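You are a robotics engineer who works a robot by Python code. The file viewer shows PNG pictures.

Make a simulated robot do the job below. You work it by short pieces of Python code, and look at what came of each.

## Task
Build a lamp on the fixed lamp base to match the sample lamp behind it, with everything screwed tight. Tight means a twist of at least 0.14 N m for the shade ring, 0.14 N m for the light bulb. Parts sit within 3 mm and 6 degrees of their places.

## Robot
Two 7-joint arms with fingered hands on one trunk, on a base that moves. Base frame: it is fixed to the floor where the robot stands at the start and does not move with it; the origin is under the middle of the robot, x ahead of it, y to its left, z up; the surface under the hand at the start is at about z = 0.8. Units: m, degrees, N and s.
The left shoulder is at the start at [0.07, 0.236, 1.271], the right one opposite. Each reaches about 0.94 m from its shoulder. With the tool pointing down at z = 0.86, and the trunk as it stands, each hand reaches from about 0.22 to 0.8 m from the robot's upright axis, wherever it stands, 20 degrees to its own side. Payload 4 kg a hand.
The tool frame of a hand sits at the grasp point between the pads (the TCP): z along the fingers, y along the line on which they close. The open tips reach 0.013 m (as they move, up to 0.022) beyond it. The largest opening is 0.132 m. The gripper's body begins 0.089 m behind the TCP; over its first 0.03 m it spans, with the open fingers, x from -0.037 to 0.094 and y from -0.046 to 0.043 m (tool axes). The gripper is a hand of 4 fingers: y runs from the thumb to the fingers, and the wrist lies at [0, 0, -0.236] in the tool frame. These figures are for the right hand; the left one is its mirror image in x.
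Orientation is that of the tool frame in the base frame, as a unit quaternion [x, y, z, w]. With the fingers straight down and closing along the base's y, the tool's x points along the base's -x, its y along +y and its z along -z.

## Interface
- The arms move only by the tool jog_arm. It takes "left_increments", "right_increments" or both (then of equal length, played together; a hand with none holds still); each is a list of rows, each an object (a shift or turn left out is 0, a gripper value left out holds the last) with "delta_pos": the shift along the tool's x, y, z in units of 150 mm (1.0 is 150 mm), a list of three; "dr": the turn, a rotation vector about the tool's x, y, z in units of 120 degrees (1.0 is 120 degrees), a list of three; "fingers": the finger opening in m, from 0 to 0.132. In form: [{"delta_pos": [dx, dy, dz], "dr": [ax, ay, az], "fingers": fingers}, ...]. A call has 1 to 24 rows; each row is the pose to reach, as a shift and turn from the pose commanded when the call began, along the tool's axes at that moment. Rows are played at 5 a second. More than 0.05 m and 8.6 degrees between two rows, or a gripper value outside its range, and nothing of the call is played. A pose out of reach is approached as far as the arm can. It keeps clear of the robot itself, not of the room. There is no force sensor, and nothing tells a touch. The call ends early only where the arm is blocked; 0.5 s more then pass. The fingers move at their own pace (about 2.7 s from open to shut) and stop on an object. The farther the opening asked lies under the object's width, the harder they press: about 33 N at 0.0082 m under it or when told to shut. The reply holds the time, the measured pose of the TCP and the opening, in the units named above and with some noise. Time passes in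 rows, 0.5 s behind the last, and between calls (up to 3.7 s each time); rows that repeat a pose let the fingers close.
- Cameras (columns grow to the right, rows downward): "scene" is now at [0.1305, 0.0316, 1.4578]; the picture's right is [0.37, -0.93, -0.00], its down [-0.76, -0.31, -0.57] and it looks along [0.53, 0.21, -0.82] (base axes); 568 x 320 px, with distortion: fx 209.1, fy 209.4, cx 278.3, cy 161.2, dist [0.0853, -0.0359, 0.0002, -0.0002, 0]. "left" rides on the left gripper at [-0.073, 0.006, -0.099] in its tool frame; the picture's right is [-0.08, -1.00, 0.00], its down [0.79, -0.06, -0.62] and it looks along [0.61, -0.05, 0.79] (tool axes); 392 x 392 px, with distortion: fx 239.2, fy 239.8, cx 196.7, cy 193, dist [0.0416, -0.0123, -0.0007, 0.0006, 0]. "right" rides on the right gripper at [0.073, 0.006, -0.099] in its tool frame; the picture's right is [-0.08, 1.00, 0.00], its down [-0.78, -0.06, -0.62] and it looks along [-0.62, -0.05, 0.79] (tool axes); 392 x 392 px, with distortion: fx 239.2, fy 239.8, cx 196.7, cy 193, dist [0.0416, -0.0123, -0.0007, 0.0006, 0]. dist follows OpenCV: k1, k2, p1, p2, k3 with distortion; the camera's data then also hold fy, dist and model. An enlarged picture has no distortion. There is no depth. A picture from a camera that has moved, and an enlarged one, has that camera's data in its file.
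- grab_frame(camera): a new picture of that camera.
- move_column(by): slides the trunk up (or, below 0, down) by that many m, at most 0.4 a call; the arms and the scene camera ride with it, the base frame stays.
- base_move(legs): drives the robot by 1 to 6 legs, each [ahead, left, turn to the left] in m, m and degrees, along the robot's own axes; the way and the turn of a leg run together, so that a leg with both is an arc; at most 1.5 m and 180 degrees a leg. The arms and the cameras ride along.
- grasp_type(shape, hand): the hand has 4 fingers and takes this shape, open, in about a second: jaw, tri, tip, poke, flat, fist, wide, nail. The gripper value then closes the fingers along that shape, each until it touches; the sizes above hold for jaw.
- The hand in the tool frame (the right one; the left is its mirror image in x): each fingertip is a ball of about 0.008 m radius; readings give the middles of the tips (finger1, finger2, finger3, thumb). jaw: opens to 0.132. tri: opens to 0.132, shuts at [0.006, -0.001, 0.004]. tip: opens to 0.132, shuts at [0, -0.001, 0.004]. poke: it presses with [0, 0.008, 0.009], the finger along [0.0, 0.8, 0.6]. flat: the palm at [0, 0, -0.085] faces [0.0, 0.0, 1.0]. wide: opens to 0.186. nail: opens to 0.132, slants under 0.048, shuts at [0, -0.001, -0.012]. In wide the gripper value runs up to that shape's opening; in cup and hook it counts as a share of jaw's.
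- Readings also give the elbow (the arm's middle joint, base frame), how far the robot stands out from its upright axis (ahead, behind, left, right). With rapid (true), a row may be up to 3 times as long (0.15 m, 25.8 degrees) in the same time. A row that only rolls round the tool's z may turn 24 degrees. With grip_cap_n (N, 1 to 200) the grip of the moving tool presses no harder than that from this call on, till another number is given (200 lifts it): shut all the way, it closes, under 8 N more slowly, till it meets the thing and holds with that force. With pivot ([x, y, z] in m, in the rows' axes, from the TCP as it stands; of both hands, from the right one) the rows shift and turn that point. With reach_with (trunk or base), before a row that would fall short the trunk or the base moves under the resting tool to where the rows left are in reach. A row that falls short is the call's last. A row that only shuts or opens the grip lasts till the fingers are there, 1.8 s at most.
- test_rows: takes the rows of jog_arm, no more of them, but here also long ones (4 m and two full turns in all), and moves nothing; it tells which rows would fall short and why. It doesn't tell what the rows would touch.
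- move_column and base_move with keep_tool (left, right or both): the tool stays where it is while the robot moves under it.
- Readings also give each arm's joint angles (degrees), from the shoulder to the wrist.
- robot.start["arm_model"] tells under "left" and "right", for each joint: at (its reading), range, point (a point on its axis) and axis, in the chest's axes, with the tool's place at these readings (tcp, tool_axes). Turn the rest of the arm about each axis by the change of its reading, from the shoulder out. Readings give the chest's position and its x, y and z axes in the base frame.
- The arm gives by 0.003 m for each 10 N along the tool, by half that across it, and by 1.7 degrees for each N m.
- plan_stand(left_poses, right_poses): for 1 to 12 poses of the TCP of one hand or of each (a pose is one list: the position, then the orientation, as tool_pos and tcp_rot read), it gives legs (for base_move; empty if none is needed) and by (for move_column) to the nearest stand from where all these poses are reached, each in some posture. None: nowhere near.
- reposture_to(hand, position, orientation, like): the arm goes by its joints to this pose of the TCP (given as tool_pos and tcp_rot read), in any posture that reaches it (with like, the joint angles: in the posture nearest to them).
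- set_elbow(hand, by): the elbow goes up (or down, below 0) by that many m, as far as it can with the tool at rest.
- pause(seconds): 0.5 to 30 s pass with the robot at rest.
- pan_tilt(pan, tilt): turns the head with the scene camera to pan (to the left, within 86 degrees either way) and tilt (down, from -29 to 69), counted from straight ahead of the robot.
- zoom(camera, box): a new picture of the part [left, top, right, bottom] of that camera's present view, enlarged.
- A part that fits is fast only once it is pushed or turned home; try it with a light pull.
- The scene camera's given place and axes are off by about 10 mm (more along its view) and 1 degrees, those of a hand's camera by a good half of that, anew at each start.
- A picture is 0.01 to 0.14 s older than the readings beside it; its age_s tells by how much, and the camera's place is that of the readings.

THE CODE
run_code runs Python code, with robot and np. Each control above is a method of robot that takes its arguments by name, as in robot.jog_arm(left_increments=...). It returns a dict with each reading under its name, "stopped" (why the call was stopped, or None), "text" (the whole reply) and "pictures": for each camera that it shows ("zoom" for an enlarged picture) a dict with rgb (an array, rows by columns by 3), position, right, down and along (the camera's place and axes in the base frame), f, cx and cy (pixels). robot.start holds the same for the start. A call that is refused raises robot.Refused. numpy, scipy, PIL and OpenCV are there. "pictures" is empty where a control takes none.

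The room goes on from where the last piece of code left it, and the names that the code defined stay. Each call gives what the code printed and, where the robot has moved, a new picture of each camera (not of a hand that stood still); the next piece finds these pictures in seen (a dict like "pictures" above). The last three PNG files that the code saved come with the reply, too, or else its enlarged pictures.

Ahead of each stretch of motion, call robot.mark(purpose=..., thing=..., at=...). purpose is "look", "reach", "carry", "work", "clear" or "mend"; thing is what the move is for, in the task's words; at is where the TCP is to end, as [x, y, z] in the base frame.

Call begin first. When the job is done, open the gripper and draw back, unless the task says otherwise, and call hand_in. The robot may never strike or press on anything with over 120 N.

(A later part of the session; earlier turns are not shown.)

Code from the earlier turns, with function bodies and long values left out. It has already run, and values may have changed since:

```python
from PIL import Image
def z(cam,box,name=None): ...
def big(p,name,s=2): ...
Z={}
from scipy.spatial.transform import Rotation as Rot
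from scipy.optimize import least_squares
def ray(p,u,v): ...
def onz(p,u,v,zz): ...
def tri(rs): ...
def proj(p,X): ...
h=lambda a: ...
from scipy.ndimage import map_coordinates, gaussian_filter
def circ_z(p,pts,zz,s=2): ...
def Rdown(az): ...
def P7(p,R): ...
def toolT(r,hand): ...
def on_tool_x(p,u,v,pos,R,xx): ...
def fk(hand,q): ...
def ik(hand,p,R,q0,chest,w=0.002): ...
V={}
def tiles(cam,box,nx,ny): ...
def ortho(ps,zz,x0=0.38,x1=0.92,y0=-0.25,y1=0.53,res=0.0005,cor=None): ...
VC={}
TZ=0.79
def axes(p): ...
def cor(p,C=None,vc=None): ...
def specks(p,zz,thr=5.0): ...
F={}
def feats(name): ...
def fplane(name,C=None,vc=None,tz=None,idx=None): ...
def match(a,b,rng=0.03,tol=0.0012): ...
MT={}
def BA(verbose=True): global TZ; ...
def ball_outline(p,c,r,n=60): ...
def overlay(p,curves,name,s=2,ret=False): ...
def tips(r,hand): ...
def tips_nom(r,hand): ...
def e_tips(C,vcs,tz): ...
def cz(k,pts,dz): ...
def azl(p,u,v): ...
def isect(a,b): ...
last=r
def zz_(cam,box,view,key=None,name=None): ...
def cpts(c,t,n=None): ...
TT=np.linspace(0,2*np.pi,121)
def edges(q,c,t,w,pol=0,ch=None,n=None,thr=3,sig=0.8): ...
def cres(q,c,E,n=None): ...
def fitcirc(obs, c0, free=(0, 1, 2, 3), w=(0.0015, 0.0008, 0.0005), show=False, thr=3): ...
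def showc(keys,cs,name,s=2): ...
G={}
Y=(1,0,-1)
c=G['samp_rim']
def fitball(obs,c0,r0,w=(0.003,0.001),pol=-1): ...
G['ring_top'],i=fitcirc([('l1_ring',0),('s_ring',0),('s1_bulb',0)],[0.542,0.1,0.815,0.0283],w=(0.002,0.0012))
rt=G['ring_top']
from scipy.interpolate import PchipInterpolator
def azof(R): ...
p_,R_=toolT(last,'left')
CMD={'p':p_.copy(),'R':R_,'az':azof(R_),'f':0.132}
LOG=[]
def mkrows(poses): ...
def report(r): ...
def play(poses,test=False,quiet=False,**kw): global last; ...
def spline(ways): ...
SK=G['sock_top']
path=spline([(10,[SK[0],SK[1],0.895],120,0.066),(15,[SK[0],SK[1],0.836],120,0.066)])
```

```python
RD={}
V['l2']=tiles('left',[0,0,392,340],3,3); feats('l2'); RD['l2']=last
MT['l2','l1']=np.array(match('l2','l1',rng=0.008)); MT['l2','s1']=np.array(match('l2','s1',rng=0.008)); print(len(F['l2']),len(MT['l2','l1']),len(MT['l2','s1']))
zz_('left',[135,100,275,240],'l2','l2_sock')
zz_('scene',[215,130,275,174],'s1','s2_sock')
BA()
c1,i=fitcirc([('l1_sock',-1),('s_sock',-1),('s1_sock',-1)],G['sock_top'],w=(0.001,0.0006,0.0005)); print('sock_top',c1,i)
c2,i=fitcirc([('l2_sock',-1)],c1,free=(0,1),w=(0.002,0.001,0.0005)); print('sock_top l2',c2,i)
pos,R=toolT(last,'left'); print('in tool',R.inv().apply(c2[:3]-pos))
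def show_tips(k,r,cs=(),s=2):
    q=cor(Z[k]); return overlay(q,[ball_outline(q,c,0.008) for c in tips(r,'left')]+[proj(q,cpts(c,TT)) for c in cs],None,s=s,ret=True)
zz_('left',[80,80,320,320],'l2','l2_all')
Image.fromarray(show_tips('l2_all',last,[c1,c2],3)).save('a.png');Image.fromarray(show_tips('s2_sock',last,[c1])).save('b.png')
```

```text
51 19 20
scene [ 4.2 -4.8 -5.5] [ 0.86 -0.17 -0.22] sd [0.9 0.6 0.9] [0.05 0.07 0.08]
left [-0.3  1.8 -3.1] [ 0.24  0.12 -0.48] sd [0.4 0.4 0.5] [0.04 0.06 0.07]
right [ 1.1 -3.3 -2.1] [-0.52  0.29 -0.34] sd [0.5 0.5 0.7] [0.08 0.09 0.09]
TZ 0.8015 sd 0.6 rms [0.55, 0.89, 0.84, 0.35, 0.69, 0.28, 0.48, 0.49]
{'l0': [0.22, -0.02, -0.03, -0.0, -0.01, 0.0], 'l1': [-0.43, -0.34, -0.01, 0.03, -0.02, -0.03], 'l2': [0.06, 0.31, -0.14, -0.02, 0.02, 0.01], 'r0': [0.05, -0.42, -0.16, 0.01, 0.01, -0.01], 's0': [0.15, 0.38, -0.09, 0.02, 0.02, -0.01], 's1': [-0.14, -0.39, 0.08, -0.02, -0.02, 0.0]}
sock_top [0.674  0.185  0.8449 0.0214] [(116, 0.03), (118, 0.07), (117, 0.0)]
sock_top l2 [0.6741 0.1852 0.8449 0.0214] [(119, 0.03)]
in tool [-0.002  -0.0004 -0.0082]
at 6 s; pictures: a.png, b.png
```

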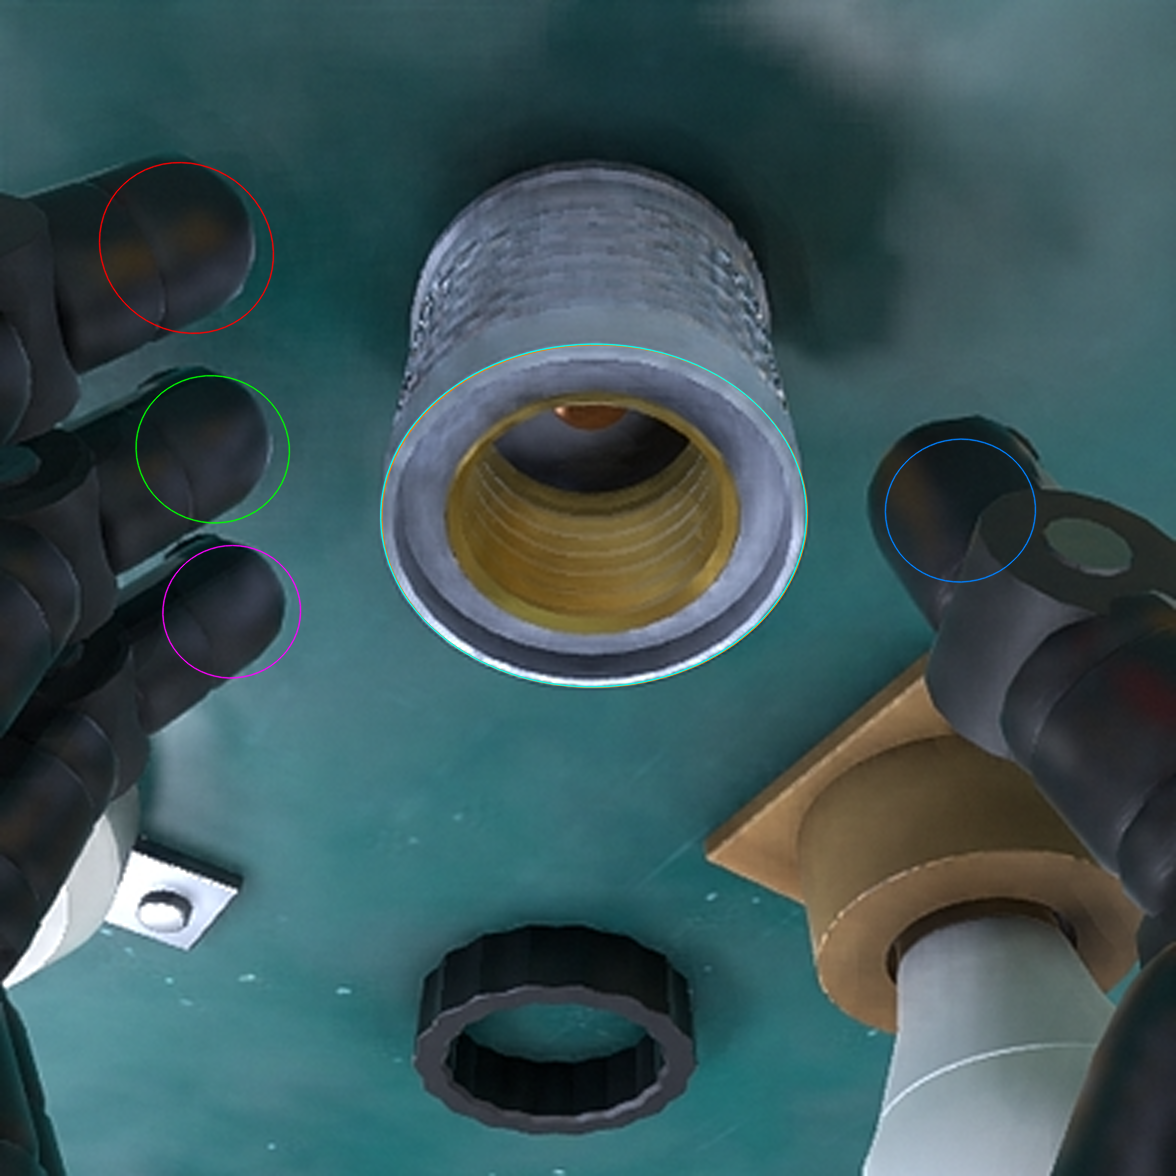

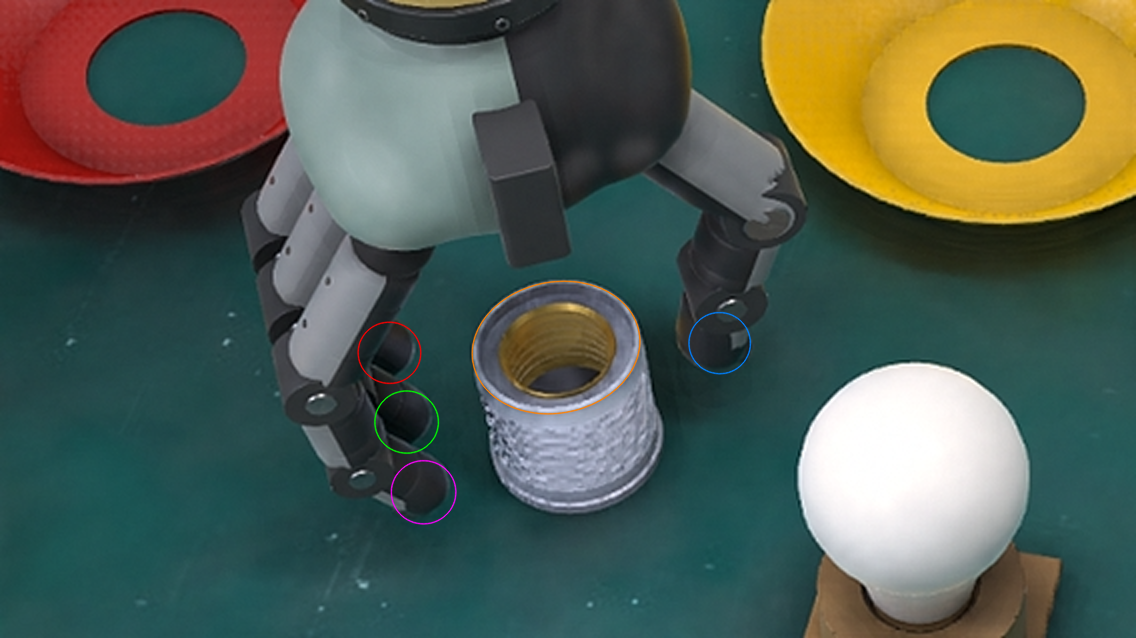

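```python
def sync(gain=1.0):
    p,R=toolT(last,'left'); CMD['p']=CMD['p']+gain*(p-CMD['p'])
sync()
g=np.array([0.6740,0.1851,0.836])
play([(g,120,0.052),(g,120,0.03),(g,120,0.02)],grip_cap_n=25)
```

```text
t 7.5 stopped None pos [0.6739 0.1855 0.8366] err mm [-0.1  0.4  0.6] az 119.66 rot err [ 0.11  0.03 -0.34] gap 0.0346
  q [97.9, 47.9, -124.3, 95.8, -61.2, 2.3, -93.2] elbow [0.4989, 0.3688, 1.2874] chest [0.1068, -0.0425, 1.2698] 
  tips [[-0.023, 0.0172, 0.0035], [0.0003, 0.0308, 0.0058], [0.0226, 0.0209, 0.0039], [-0.0002, -0.0239, 0.0027]]
at 8 s; pictures: scene, left
```

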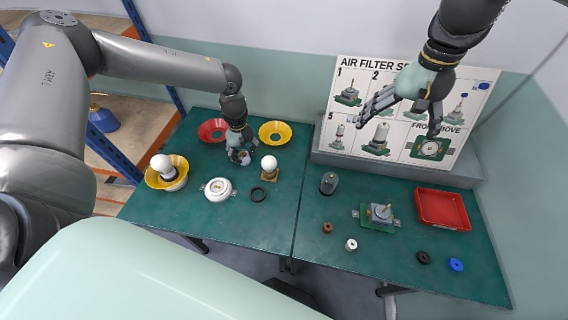

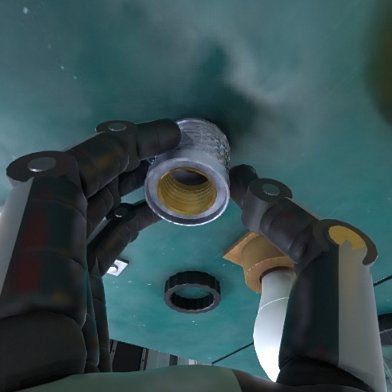

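```python
zz_('left',[120,100,270,250],'l3','l3_sock','a.png')
zz_('scene',[222,138,266,172],'s1','s3_sock','b.png')
Image.fromarray(show_tips('l3_sock',last,[c1,[*c1[:2],TZ,0.023]],2)).save('c.png')
```

```text
at 8 s; pictures: a.png, b.png, c.png
```

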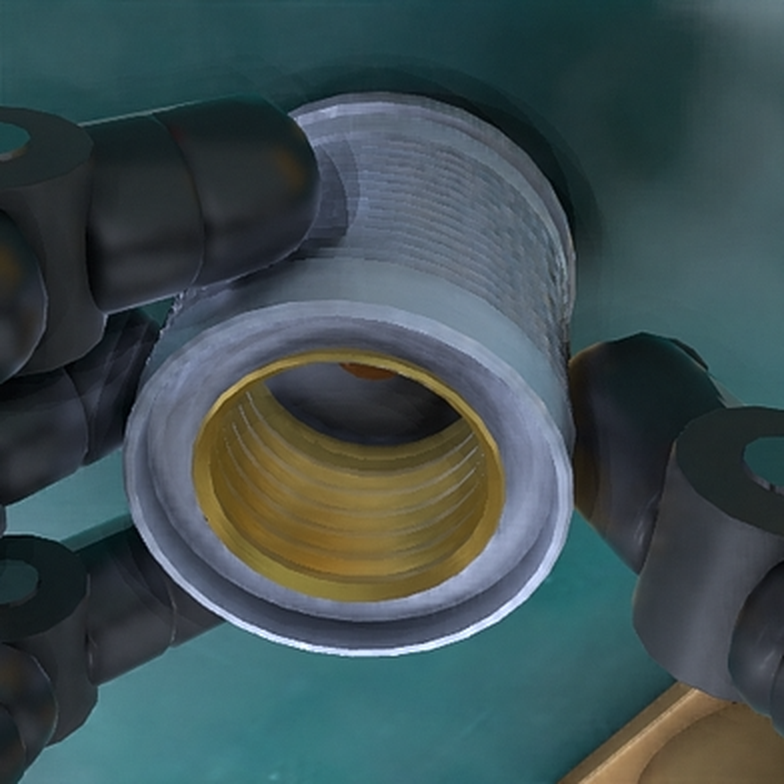

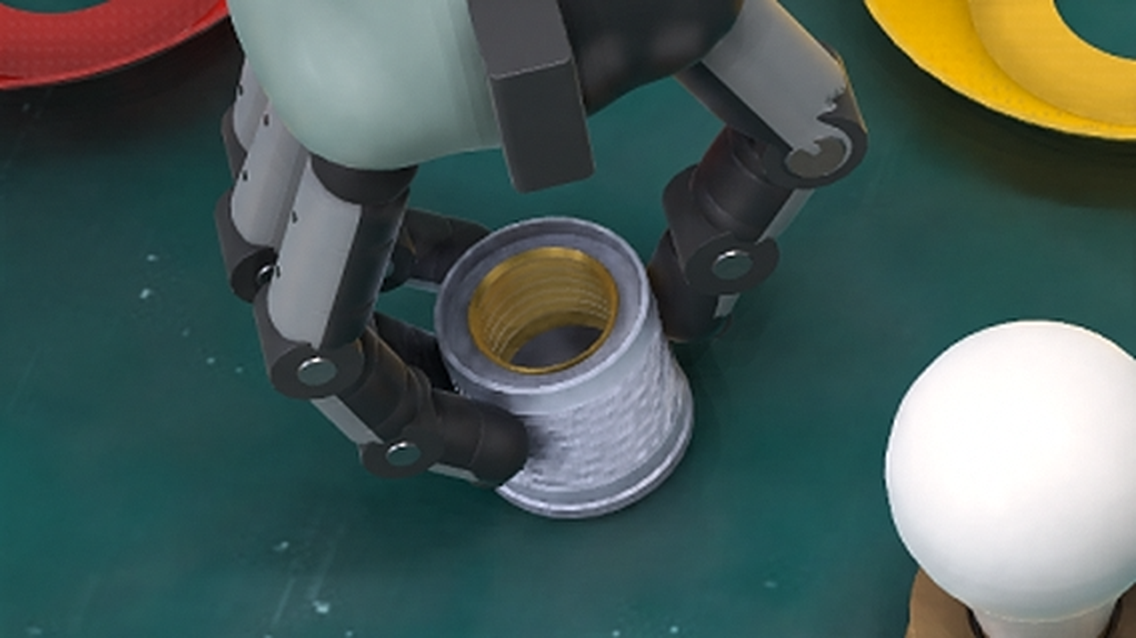

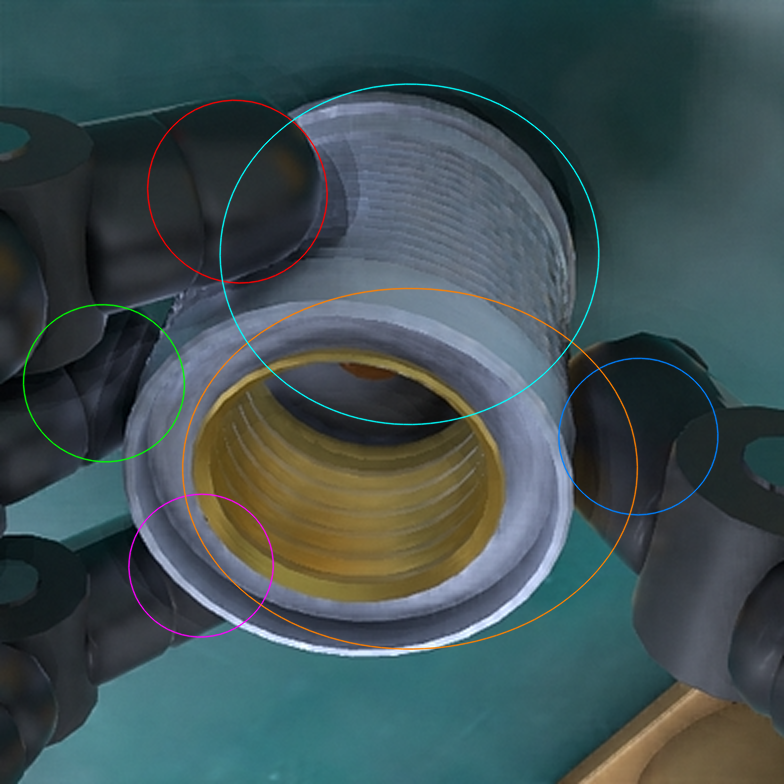

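```python
def nvec(x): 
    n=np.array([x[3],x[4],1.]); return n/np.linalg.norm(n)
def mcirc(x,hh,rr): return np.r_[x[:3]+nvec(x)*hh,rr]
def fitbody(obs,x0,w=(0.002,0.001,0.0006),free=(0,1,2,3,4),thr=3):
    # obs: (key,h,r,pol,arcs,ch)
    x=np.array(x0,float); free=list(free); sc=np.array([1000,1000,1000,50,50.])
    for ww in w:
        Es=[]
        for k,hh,rr,pol,arc,ch in obs:
            arc=arc or [(0,360)]
            if not isinstance(arc,list): arc=[arc]
            t=np.concatenate([np.radians(np.arange(a,b,3.)) for a,b in arc]); q=cor(Z[k])
            Es.append((q,hh,rr,edges(q,mcirc(x,hh,rr),t,ww,pol,ch,nvec(x),thr=thr)))
        def f(y):
            xx=x.copy(); xx[free]=y/sc[free]
            return np.concatenate([cres(q,mcirc(xx,hh,rr),E,nvec(xx)) for q,hh,rr,E in Es])*1000
        s=least_squares(f,x[free]*sc[free],loss='cauchy',f_scale=0.2); x[free]=s.x/sc[free]
    info=[(len(E),round(float(np.median(np.abs(cres(q,mcirc(x,hh,rr),E,nvec(x)))))*1000,2)) if len(E) else 0 for q,hh,rr,E in Es]
    return x,info
def showb(keys,x,model,name,extra=(),s=2):
    ims=[overlay(cor(Z[k]),[proj(cor(Z[k]),cpts(mcirc(x,hh,rr),TT,nvec(x))) for hh,rr in model]+[proj(cor(Z[k]),cpts(c,TT)) for c in extra],None,s=s,ret=True) for k in keys]
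    H=max(i.shape[0] for i in ims)
    Image.fromarray(np.hstack([np.pad(i,((0,H-i.shape[0]),(0,0),(0,0))) for i in ims])).save(name)
SOCK=[(0,0.0213),(-0.0018,0.0151),(-0.0397,0.023),(-0.0433,0.023)]
B=(-1,0,1)
def fit_sock(kl,ks,x0,azl=30,azs=205,w=(0.002,0.001,0.0006)):
    return fitbody([(kl,0,0.0213,-1,(azl+70,azl+290),None),(kl,-0.0018,0.0151,1,None,B),(kl,-0.0433,0.023,-1,(azl-75,azl+20),None),(ks,0,0.0213,-1,None,None),(ks,-0.0018,0.0151,1,None,B),(ks,-0.0433,0.023,-1,(azs-20,azs+70),(1,0,0))],x0,w=w)
ydir=Rdown(120).apply([0,1,0])
x,i=fit_sock('l3_sock','s3_sock',np.r_[c1[:3]+ydir*0.0058+[0,0,0.001],0.07*ydir[:2]]); print(x,i,np.degrees(x[3:]))
pos,R=toolT(last,'left'); print('top in tool',R.inv().apply(x[:3]-pos),'axis in tool',R.inv().apply(nvec(x)),'bottom',x[:3]-nvec(x)*0.0433)
showb(['l3_sock','s3_sock'],x,SOCK,'a.png'); xs3=x
```

```text
[ 0.6705  0.19    0.8462 -0.054   0.0478] [(70, 0.05), (120, 0.13), (10, 0.39), (120, 0.09), (120, 0.11), (29, 0.08)] [-3.0918  2.7398]
top in tool [ 0.0007  0.0056 -0.0096] axis in tool [ 0.0227  0.07   -0.9973] bottom [0.6728 0.1879 0.803 ]
at 8 s; pictures: a.png
```

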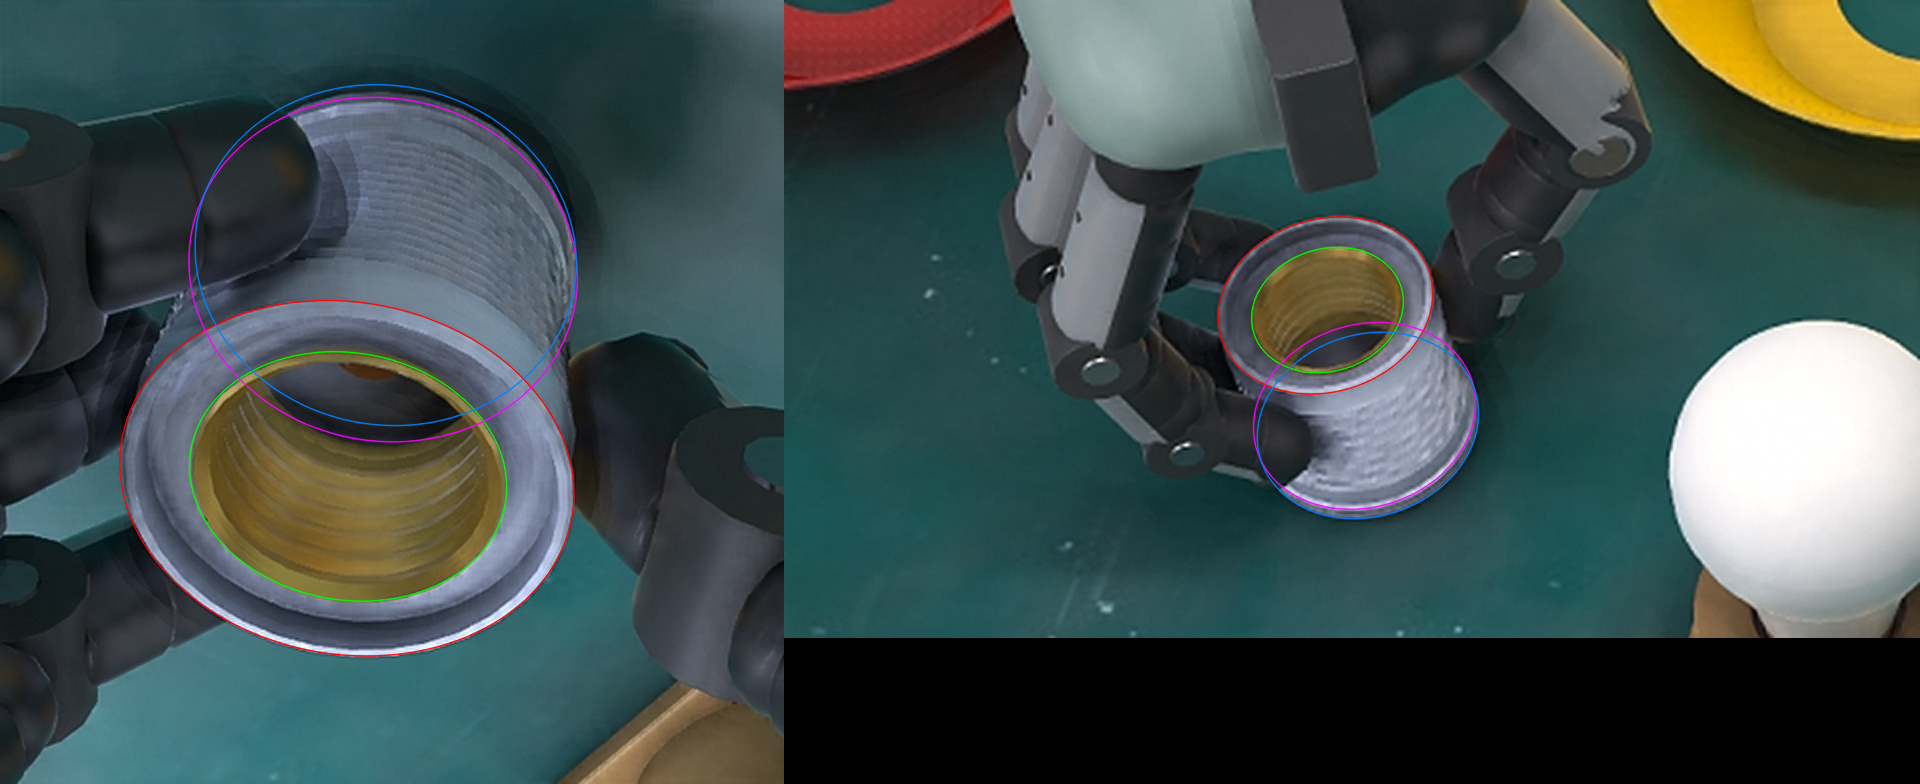

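```python
def tilt_of_cmd(): return (CMD['R']*Rdown(CMD['az']).inv()).as_rotvec()
def spline(ways):
    # ways: (row, pos, az, fingers, tilt rotvec)
    ts=[-1,0]+[w[0] for w in ways]+[ways[-1][0]+1]
    f=CMD['f']; tl=tilt_of_cmd(); X=[np.r_[CMD['p'],CMD['az'],f,tl]]*2
    for w in ways:
        f=w[3] if len(w)>3 and w[3] is not None else f
        tl=w[4] if len(w)>4 and w[4] is not None else tl
        X.append(np.r_[w[1],w[2],f,tl])
    X.append(X[-1]); S=PchipInterpolator(ts,np.array(X))
    out=[S(t) for t in range(1,ways[-1][0]+1)]
    D=np.diff(np.array([X[0]]+out),axis=0)
    print('rows',len(out),'max step',round(np.linalg.norm(D[:,:3],axis=1).max(),4),round(np.abs(D[:,3]).max(),1))
    return [(o[:3],float(o[3]),round(float(np.clip(o[4],0,0.186)),5),Rot.from_rotvec(o[5:8])) for o in out]
def hold_pose(o_t,a_t,target,az):
    a=Rdown(az).apply(a_t); a=a/np.linalg.norm(a); ax=np.cross(a,[0,0,1.]); rv=ax/max(np.linalg.norm(ax),1e-9)*np.arccos(np.clip(a[2],-1,1))
    return np.array(target)-(Rot.from_rotvec(rv)*Rdown(az)).apply(o_t),rv
G['base_in'],i=fitcirc([('l1_base',1),('s_base',1),('l_base',1),('s1_base',1)],G['base_in'],w=(0.0008,0.0005)); print(G['base_in'])
BC=G['base_in'][:2].copy()
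o_t=R.inv().apply(xs3[:3]-pos); a_t=R.inv().apply(nvec(xs3))
pe,rv=hold_pose(o_t,a_t,[*BC,0.8315+0.0433+0.008],130); print(pe,np.degrees(rv))
robot.mark(purpose='carry',thing='lamp socket',at=[float(pe[0]),float(pe[1]),float(pe[2]-0.016)])
p0=CMD['p']
path=spline([(3,p0+[-0.002,0.001,0.03],120,None,rv*0.1),(7,[0.61,0.208,0.90],124,None,rv*0.6),(11,pe+[0.003,-0.001,0.016],130,None,rv),(14,pe,130,None,rv)])
play(path)
```

```text
[0.5321 0.2388 0.8314 0.025 ]
[0.5357 0.2354 0.8728] [ 2.24    3.5762 -0.    ]
rows 14 max step 0.0246 2.0
t 10.7 stopped None pos [0.5367 0.2356 0.8718] err mm [ 1.   0.2 -1. ] az 129.98 rot err [-0.13 -0.    0.03] gap 0.0319
  q [104.4, 66.4, -125.0, 123.0, -72.0, -4.6, -76.0] elbow [0.4245, 0.4513, 1.2907] chest [0.1062, -0.042, 1.2703] 
  tips [[-0.0232, 0.0158, 0.0026], [-0.0003, 0.028, 0.0056], [0.0228, 0.0234, 0.005], [-0.0004, -0.0253, 0.0036]]
at 11 s; pictures: scene, left
```

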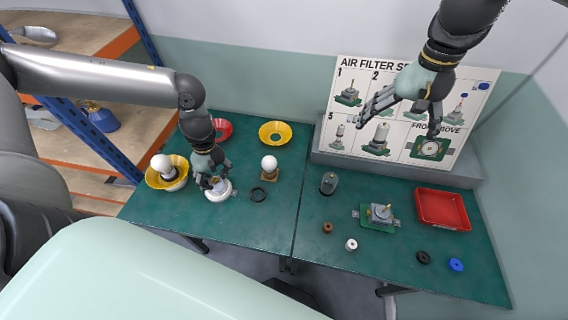

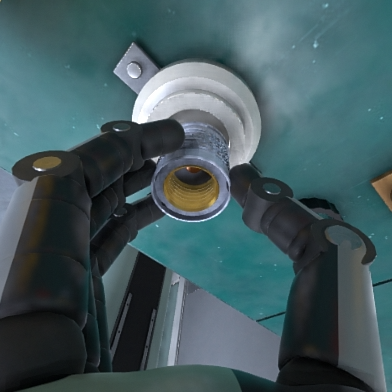

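```python
def addview(name,box=(0,0,392,300),n=(3,3),refs=('l1','s1'),rng=0.006):
    V[name]=tiles('left',list(box),*n); feats(name); RD[name]=last
    for b in refs:
        m=np.array(match(name,b,rng=rng))
        if len(m)>=6: MT[name,b]=m
        print(name,b,len(F[name]),len(m))
addview('l4',refs=('l1','s1','l0'))
zz_('left',[105,45,285,225],'l4','l4_sock','a.png')
zz_('scene',[194,168,242,206],'s1','s4_sock','b.png')
BA()
G['base_in'],i=fitcirc([('l1_base',1),('s_base',1),('l_base',1),('s1_base',1)],G['base_in'],w=(0.0008,0.0005)); print(G['base_in'])
pos,R=toolT(last,'left')
top=pos+R.apply([0.001,0.003,-0.0096])
x,i=fit_sock('l4_sock','s4_sock',np.r_[top,0.02,-0.02],azl=40,azs=220,w=(0.003,0.002,0.001,0.0006)); print(x,i,np.degrees(x[3:]))
print('top in tool',R.inv().apply(x[:3]-pos),'axis in tool',R.inv().apply(nvec(x)),'bottom',x[:3]-nvec(x)*0.0433)
showb(['l4_sock','s4_sock'],x,SOCK,'c.png',extra=[G['base_in'],[*G['base_in'][:3],0.0338]]); xs4=x
```

```text
l4 l1 94 31
l4 s1 94 31
l4 l0 94 37
scene [ 3.3 -4.3 -5.6] [ 0.86 -0.15 -0.18] sd [0.8 0.6 0.8] [0.05 0.07 0.08]
left [-0.3  2.3 -2.5] [ 0.25  0.1  -0.42] sd [0.4 0.4 0.5] [0.03 0.06 0.07]
right [ 1.5 -3.5 -2.4] [-0.49  0.25 -0.31] sd [0.5 0.5 0.7] [0.08 0.09 0.09]
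TZ 0.8016 sd 0.6 rms [0.55, 0.89, 0.84, 0.35, 0.69, 0.29, 0.48, 0.55, 0.36, 0.59, 0.53]
{'l0': [-0.09, -0.14, -0.26, 0.0, -0.02, -0.01], 'l1': [-0.52, -0.36, -0.1, 0.03, -0.03, -0.04], 'l2': [-0.41, 0.15, -0.44, -0.02, 0.0, -0.0], 'l4': [0.82, 0.6, 0.66, -0.02, 0.04, 0.04], 'r0': [0.16, -0.57, -0.2, 0.02, 0.02, -0.01], 's0': [0.11, 0.27, -0.02, 0.02, 0.02, -0.01], 's1': [-0.1, -0.28, 0.01, -0.02, -0.02, 0.0]}
[0.5316 0.2391 0.8315 0.025 ]
[ 0.534   0.2365  0.8792  0.0436 -0.0301] [(53, 0.14), (85, 0.11), (10, 0.22), (31, 0.25), (24, 0.6), (30, 0.06)] [ 2.4979 -1.7235]
top in tool [ 0.0017  0.0029 -0.0072] axis in tool [ 0.01    0.0173 -0.9998] bottom [0.5321 0.2378 0.836 ]
at 11 s; pictures: a.png, b.png, c.png
```

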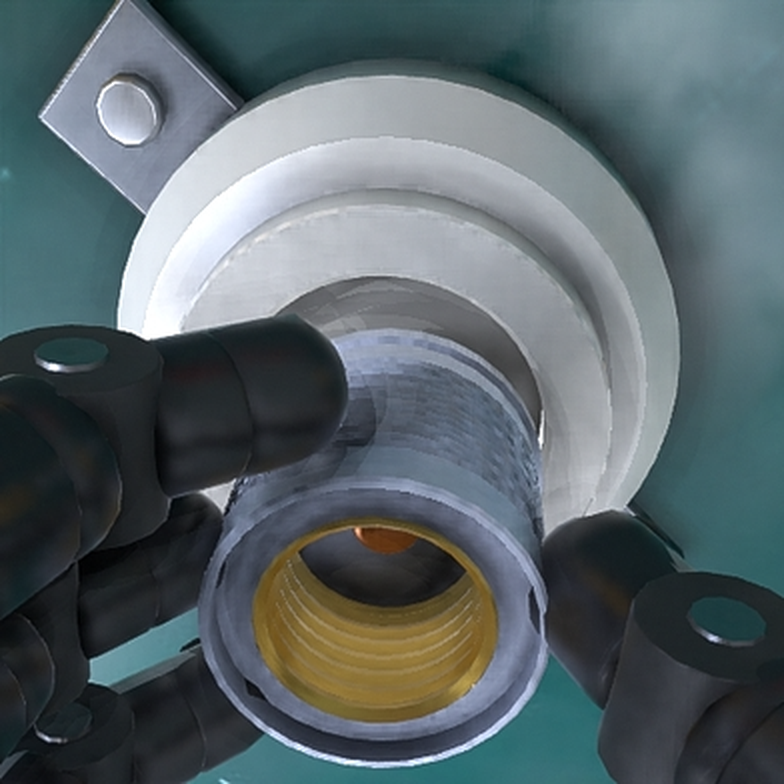

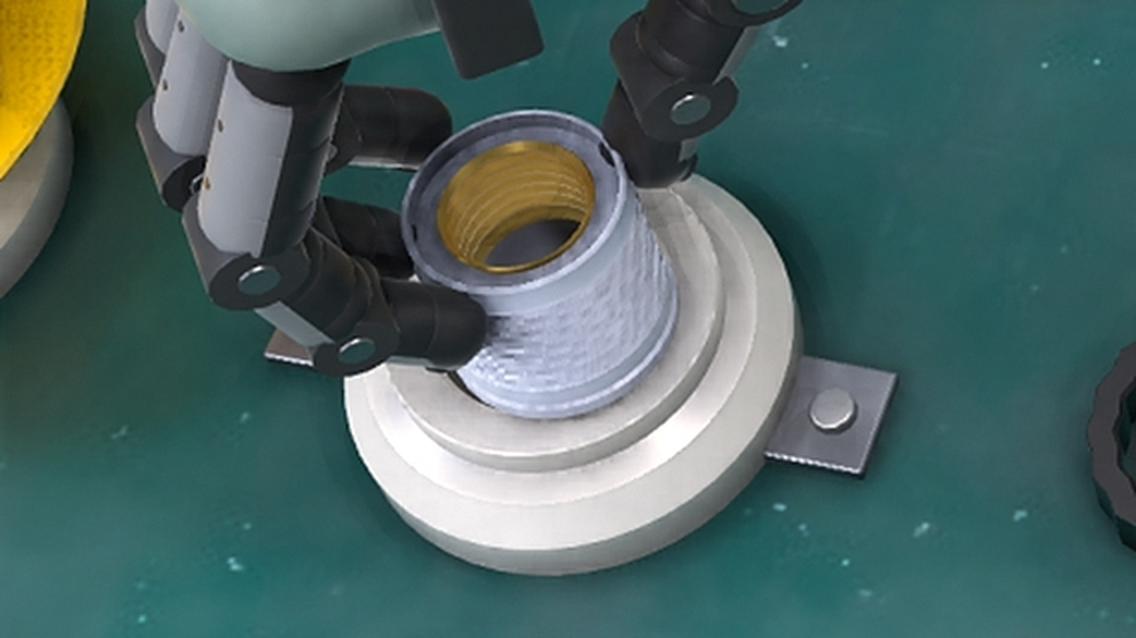

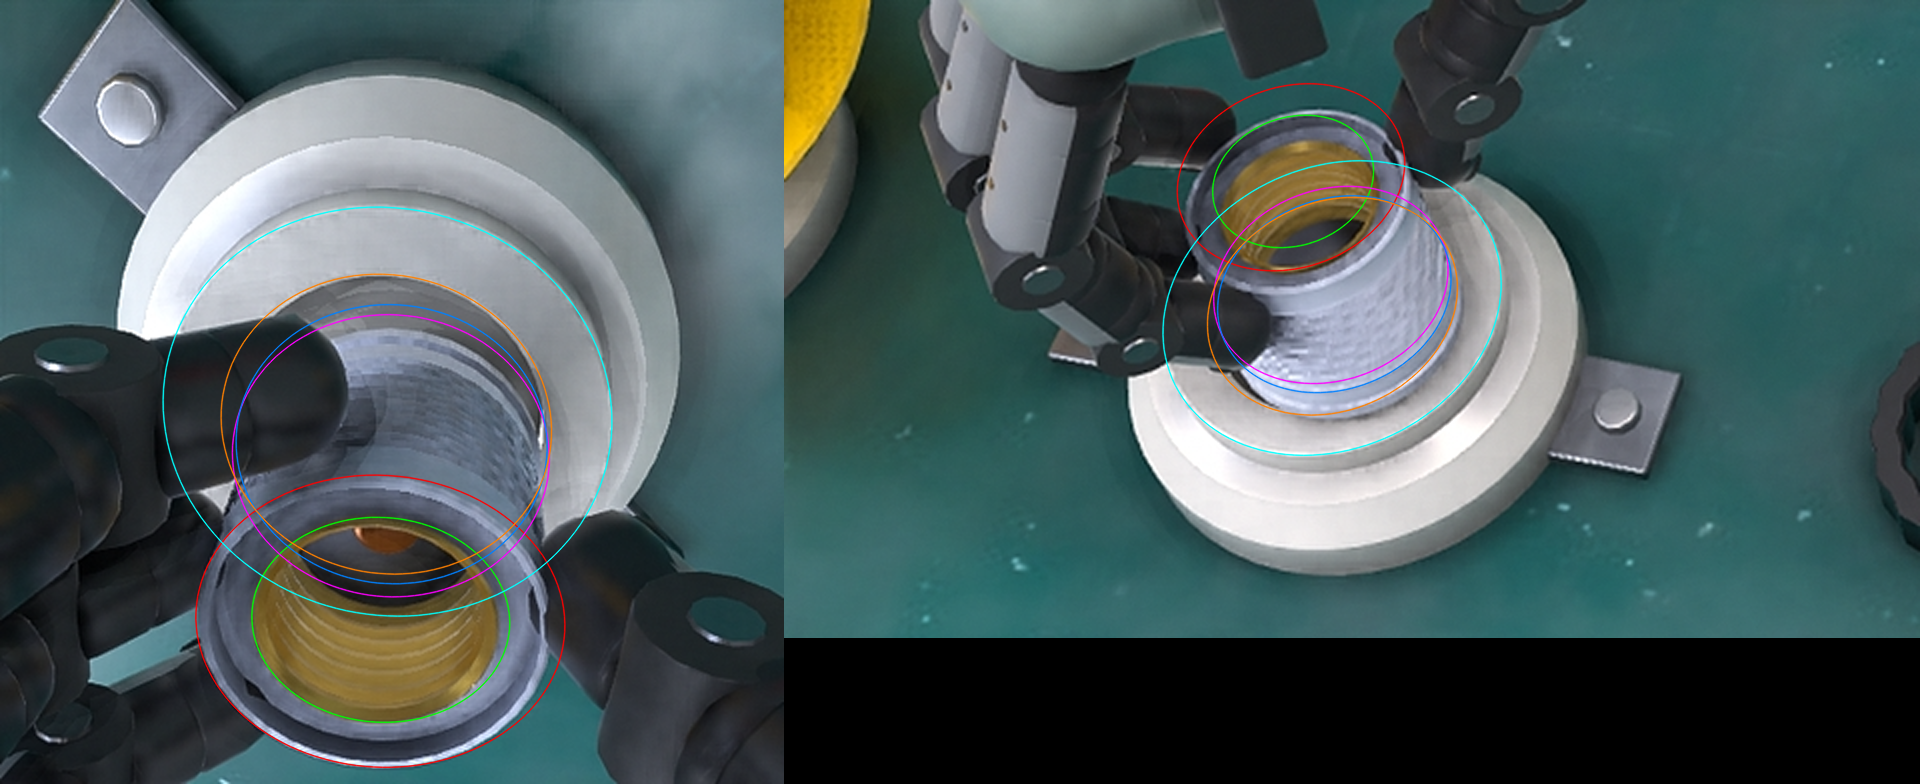

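```python
t_,e=tri([ray(cor(Z['l4_sock']),h(374),h(626)),ray(cor(Z['s4_sock']),h(514),h(199))]); print(t_,e)
b_,e=tri([ray(cor(Z['l4_sock']),h(391),h(462)),ray(cor(Z['s4_sock']),h(560),h(320))]); print(b_,e)
n0=(t_-b_); n0/=n0[2]
x,i=fit_sock('l4_sock','s4_sock',np.r_[t_,n0[:2]],azl=40,azs=220,w=(0.0015,0.001,0.0006)); print(x,i,np.degrees(x[3:]))
print('top in tool',R.inv().apply(x[:3]-pos),'axis in tool',R.inv().apply(nvec(x)),'bottom',x[:3]-nvec(x)*0.0433)
showb(['l4_sock','s4_sock'],x,SOCK,'c.png',extra=[G['base_in'],[*G['base_in'][:3],0.0338]]); xs4=x
```

```text
[0.5316 0.2355 0.8743] [0.0001494476321043732, 0.00014944763210423813]
[0.529  0.2356 0.8308] [0.00021228782361433084, 0.00021228782361434043]
[0.531  0.2351 0.8753 0.0624 0.0173] [(67, 0.05), (120, 0.06), (30, 0.21), (119, 0.1), (120, 0.12), (13, 0.36)] [3.573  0.9917]
top in tool [ 0.0048  0.0035 -0.0031] axis in tool [-0.0347  0.0415 -0.9985] bottom [0.5283 0.2343 0.8321]
at 11 s; pictures: c.png
```

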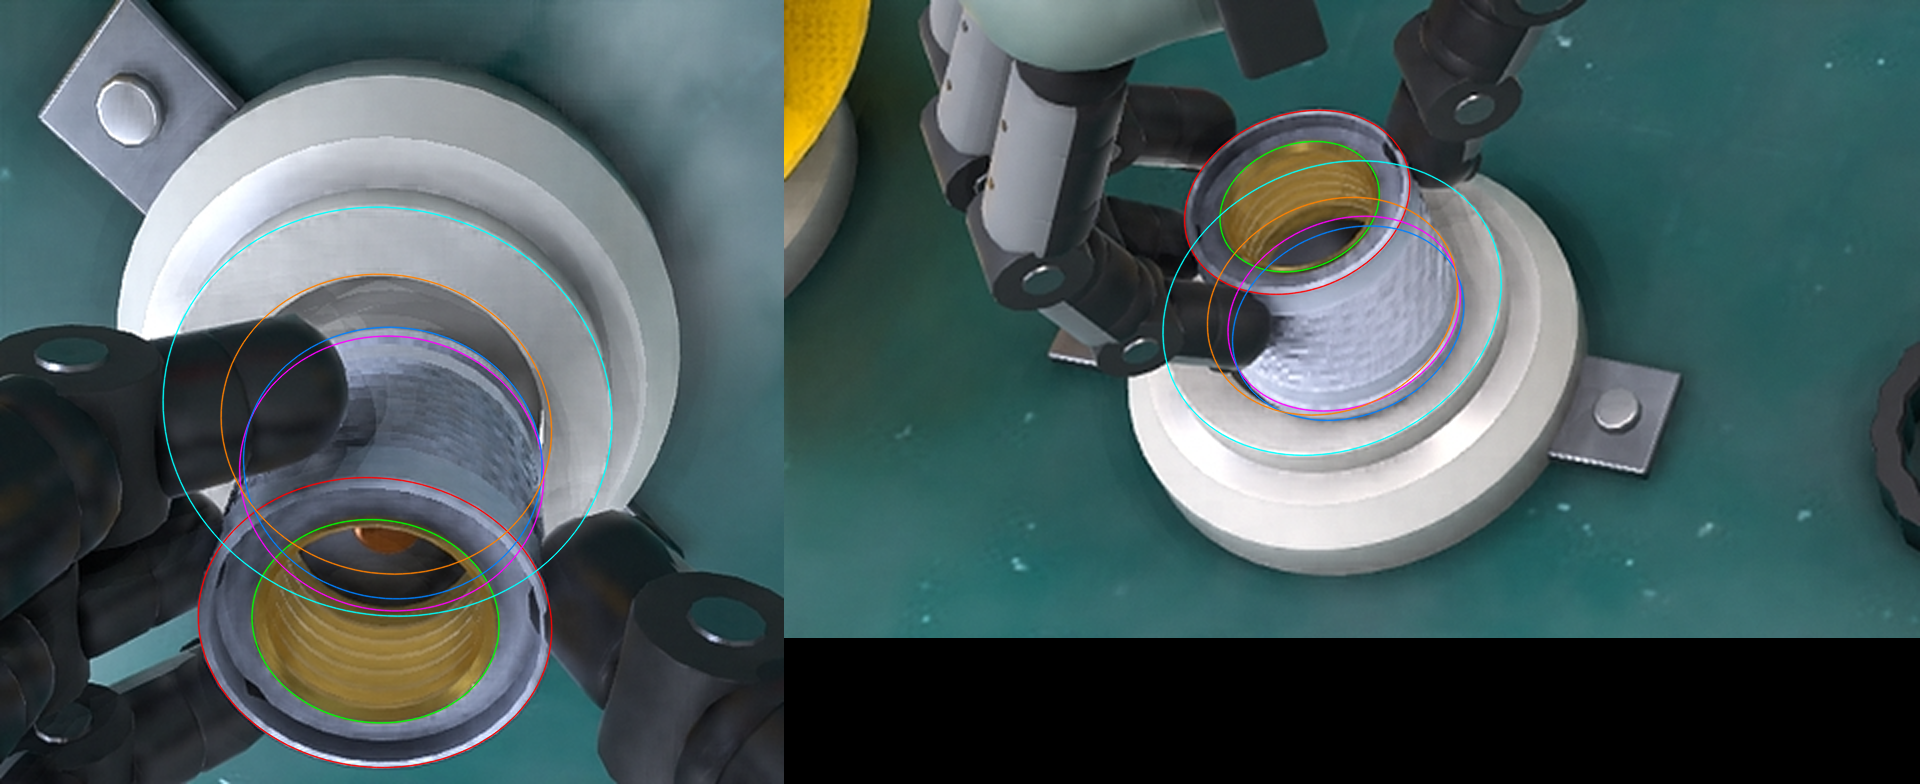

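```python
def rigid_to(ref,n,target,az_add=0.0):
    # move the held part so that its point ref goes to target and its axis n becomes upright; returns pos, az, tilt rotvec
    ax=np.cross(n,[0,0,1.]); dR=Rot.from_euler('z',az_add,degrees=True)*Rot.from_rotvec(ax/max(np.linalg.norm(ax),1e-9)*np.arccos(np.clip(n[2],-1,1)))
    p=np.array(target)+dR.apply(CMD['p']-ref); az=CMD['az']+az_add
    return p,az,(dR*CMD['R']*Rdown(az).inv()).as_rotvec()
BC=G['base_in'][:2].copy()
bot=xs4[:3]-nvec(xs4)*0.0433
pe,az,rv=rigid_to(bot,nvec(xs4),[*BC,0.8332]); print(pe,az,np.degrees(rv))
path=spline([(1,CMD['p']+(pe-CMD['p'])*0.25+[0,0,0.0012],az,None,tilt_of_cmd()*0.75+rv*0.25),(4,pe,az,None,rv)])
play(path)
def look_sock(n,x0):
    addview('l%d'%n,refs=('l1','l4','l0'))
    zz_('left',[105,45,285,225],'l%d'%n,'l%d_sock'%n); zz_('scene',[194,168,242,206],'s1','s%d_sock'%n)
    solve_view('l%d'%n)
    x,i=fit_sock('l%d_sock'%n,'s%d_sock'%n,x0,azl=CMD['az']-90,azs=220,w=(0.002,0.0015,0.001,0.0006)); print(x,i,np.degrees(x[3:]))
    pos,R=toolT(last,'left')
    print('top in tool',R.inv().apply(x[:3]-pos),'axis in tool',R.inv().apply(nvec(x)),'bottom',x[:3]-nvec(x)*0.0433)
    showb(['l%d_sock'%n,'s%d_sock'%n],x,SOCK,'c.png',extra=[G['base_in'],[*G['base_in'][:3],0.0338]]); return x
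def solve_view(name):
    sc=np.r_[[.0008]*3,np.radians([.12]*3)]
    ks=[k for k in MT if k[0]==name]
    def f(y):
        out=[y]
        for a,b in ks:
            I=MT[a,b]; r=((fplane(a,None,y*sc,None,I[:,0])-fplane(b,idx=I[:,1]))/0.0003).ravel(); out.append(r/(1+(r/2)**2)**0.25)
        return np.concatenate(out)
    s=least_squares(f,np.zeros(6)); VC[name]=s.x*sc; print(name,np.round(np.r_[VC[name][:3]*1000,np.degrees(VC[name][3:])],2),'rms',round(float(np.sqrt((s.fun[6:]**2).mean())),2) if len(ks) else None)
xs5=look_sock(5,[*BC,0.8765,0,0])
```

```text
[0.5364 0.2395 0.8743] 130.0 [3.2282 0.0085 0.1006]
rows 4 max step 0.0019 0.0
t 11.7 stopped None pos [0.5374 0.2403 0.8743] err mm [ 1.   0.8 -0. ] az 130.18 rot err [-0.08  0.04  0.03] gap 0.0317
  q [104.9, 68.2, -125.2, 126.0, -72.2, -9.3, -74.6] elbow [0.4169, 0.4579, 1.2924] chest [0.1062, -0.0419, 1.2702] 
  tips [[-0.0232, 0.0158, 0.0026], [-0.0003, 0.028, 0.0056], [0.0231, 0.0217, 0.0042], [0.0, -0.027, 0.0035]]
l5 l1 82 30
l5 l4 82 39
l5 l0 82 34
l5 [ 0.42  0.37  0.15 -0.   -0.05 -0.14] rms 0.56
[ 0.5324  0.2395  0.8769  0.0259 -0.0012] [(67, 0.08), (120, 0.08), (30, 0.25), (120, 0.1), (120, 0.16), (20, 0.16)] [ 1.4822 -0.0688]
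top in tool [ 0.0042  0.0027 -0.0026] axis in tool [-0.0537  0.025  -0.9982] bottom [0.5313 0.2396 0.8336]
at 12 s; pictures: scene, left, c.png
```

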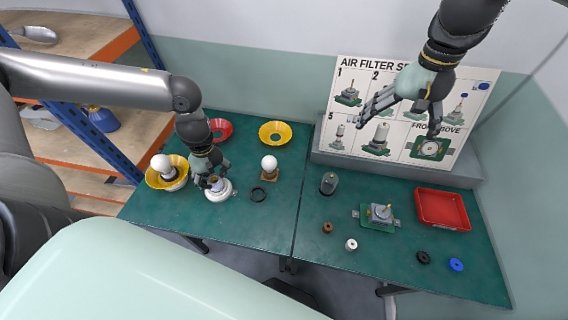

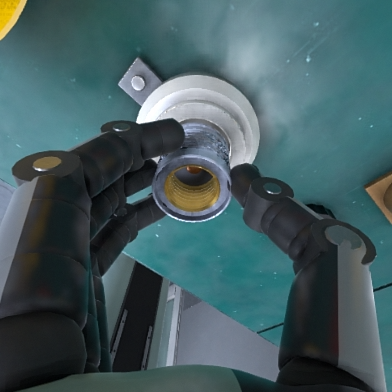

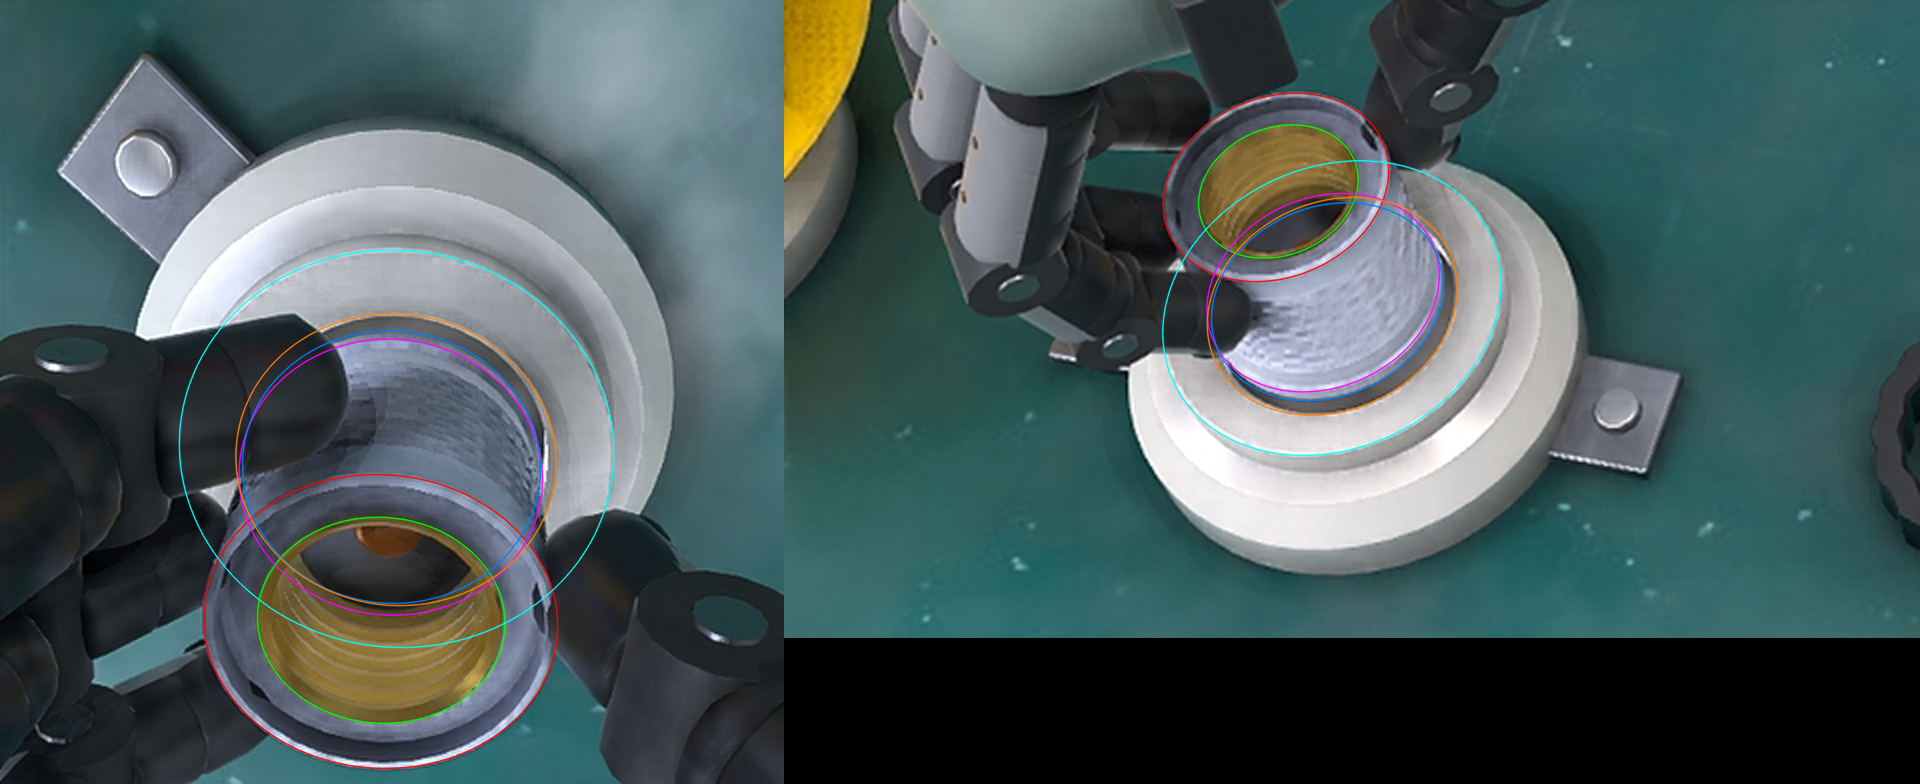

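```python
bot=xs5[:3]-nvec(xs5)*0.0433
pe,az,rv=rigid_to(bot,nvec(xs5),[*BC,0.8315])
robot.mark(purpose='work',thing='lamp socket',at=[float(pe[0]),float(pe[1]),float(pe[2]-0.0135)])
path=spline([(2,pe,az,None,rv),(5,pe-[0,0,0.007],az),(8,pe-[0,0,0.0135],az)])
play(path)
xs6=look_sock(6,[*BC,0.8685,0,0])
```

```text
rows 8 max step 0.0027 0.0
t 13.7 stopped None pos [0.5354 0.2374 0.8671] err mm [-0.3 -1.7  8.3] az 130.18 rot err [ 0.1   0.22 -0.  ] gap 0.0344
  q [103.9, 67.5, -126.5, 125.9, -70.0, -11.8, -74.5] elbow [0.4202, 0.4523, 1.2926] chest [0.1023, -0.044, 1.2721] 
  tips [[-0.0232, 0.0123, 0.0012], [0.0, 0.03, 0.005], [0.023, 0.0235, 0.0043], [0.0, -0.0222, 0.0016]]
l6 l1 72 29
l6 l4 72 36
l6 l0 72 36
l6 [ 0.87 -0.28 -0.45 -0.01  0.05 -0.07] rms 0.6
[ 0.5307  0.2395  0.8697 -0.0498 -0.016 ] [(45, 0.16), (42, 0.21), (7, 0.42), (102, 0.09), (120, 0.09), (6, 0.62)] [-2.8507 -0.9185]
top in tool [ 0.0021  0.0047 -0.0026] axis in tool [-0.005   0.0492 -0.9988] bottom [0.5329 0.2402 0.8265]
at 14 s; pictures: scene, left, c.png
```

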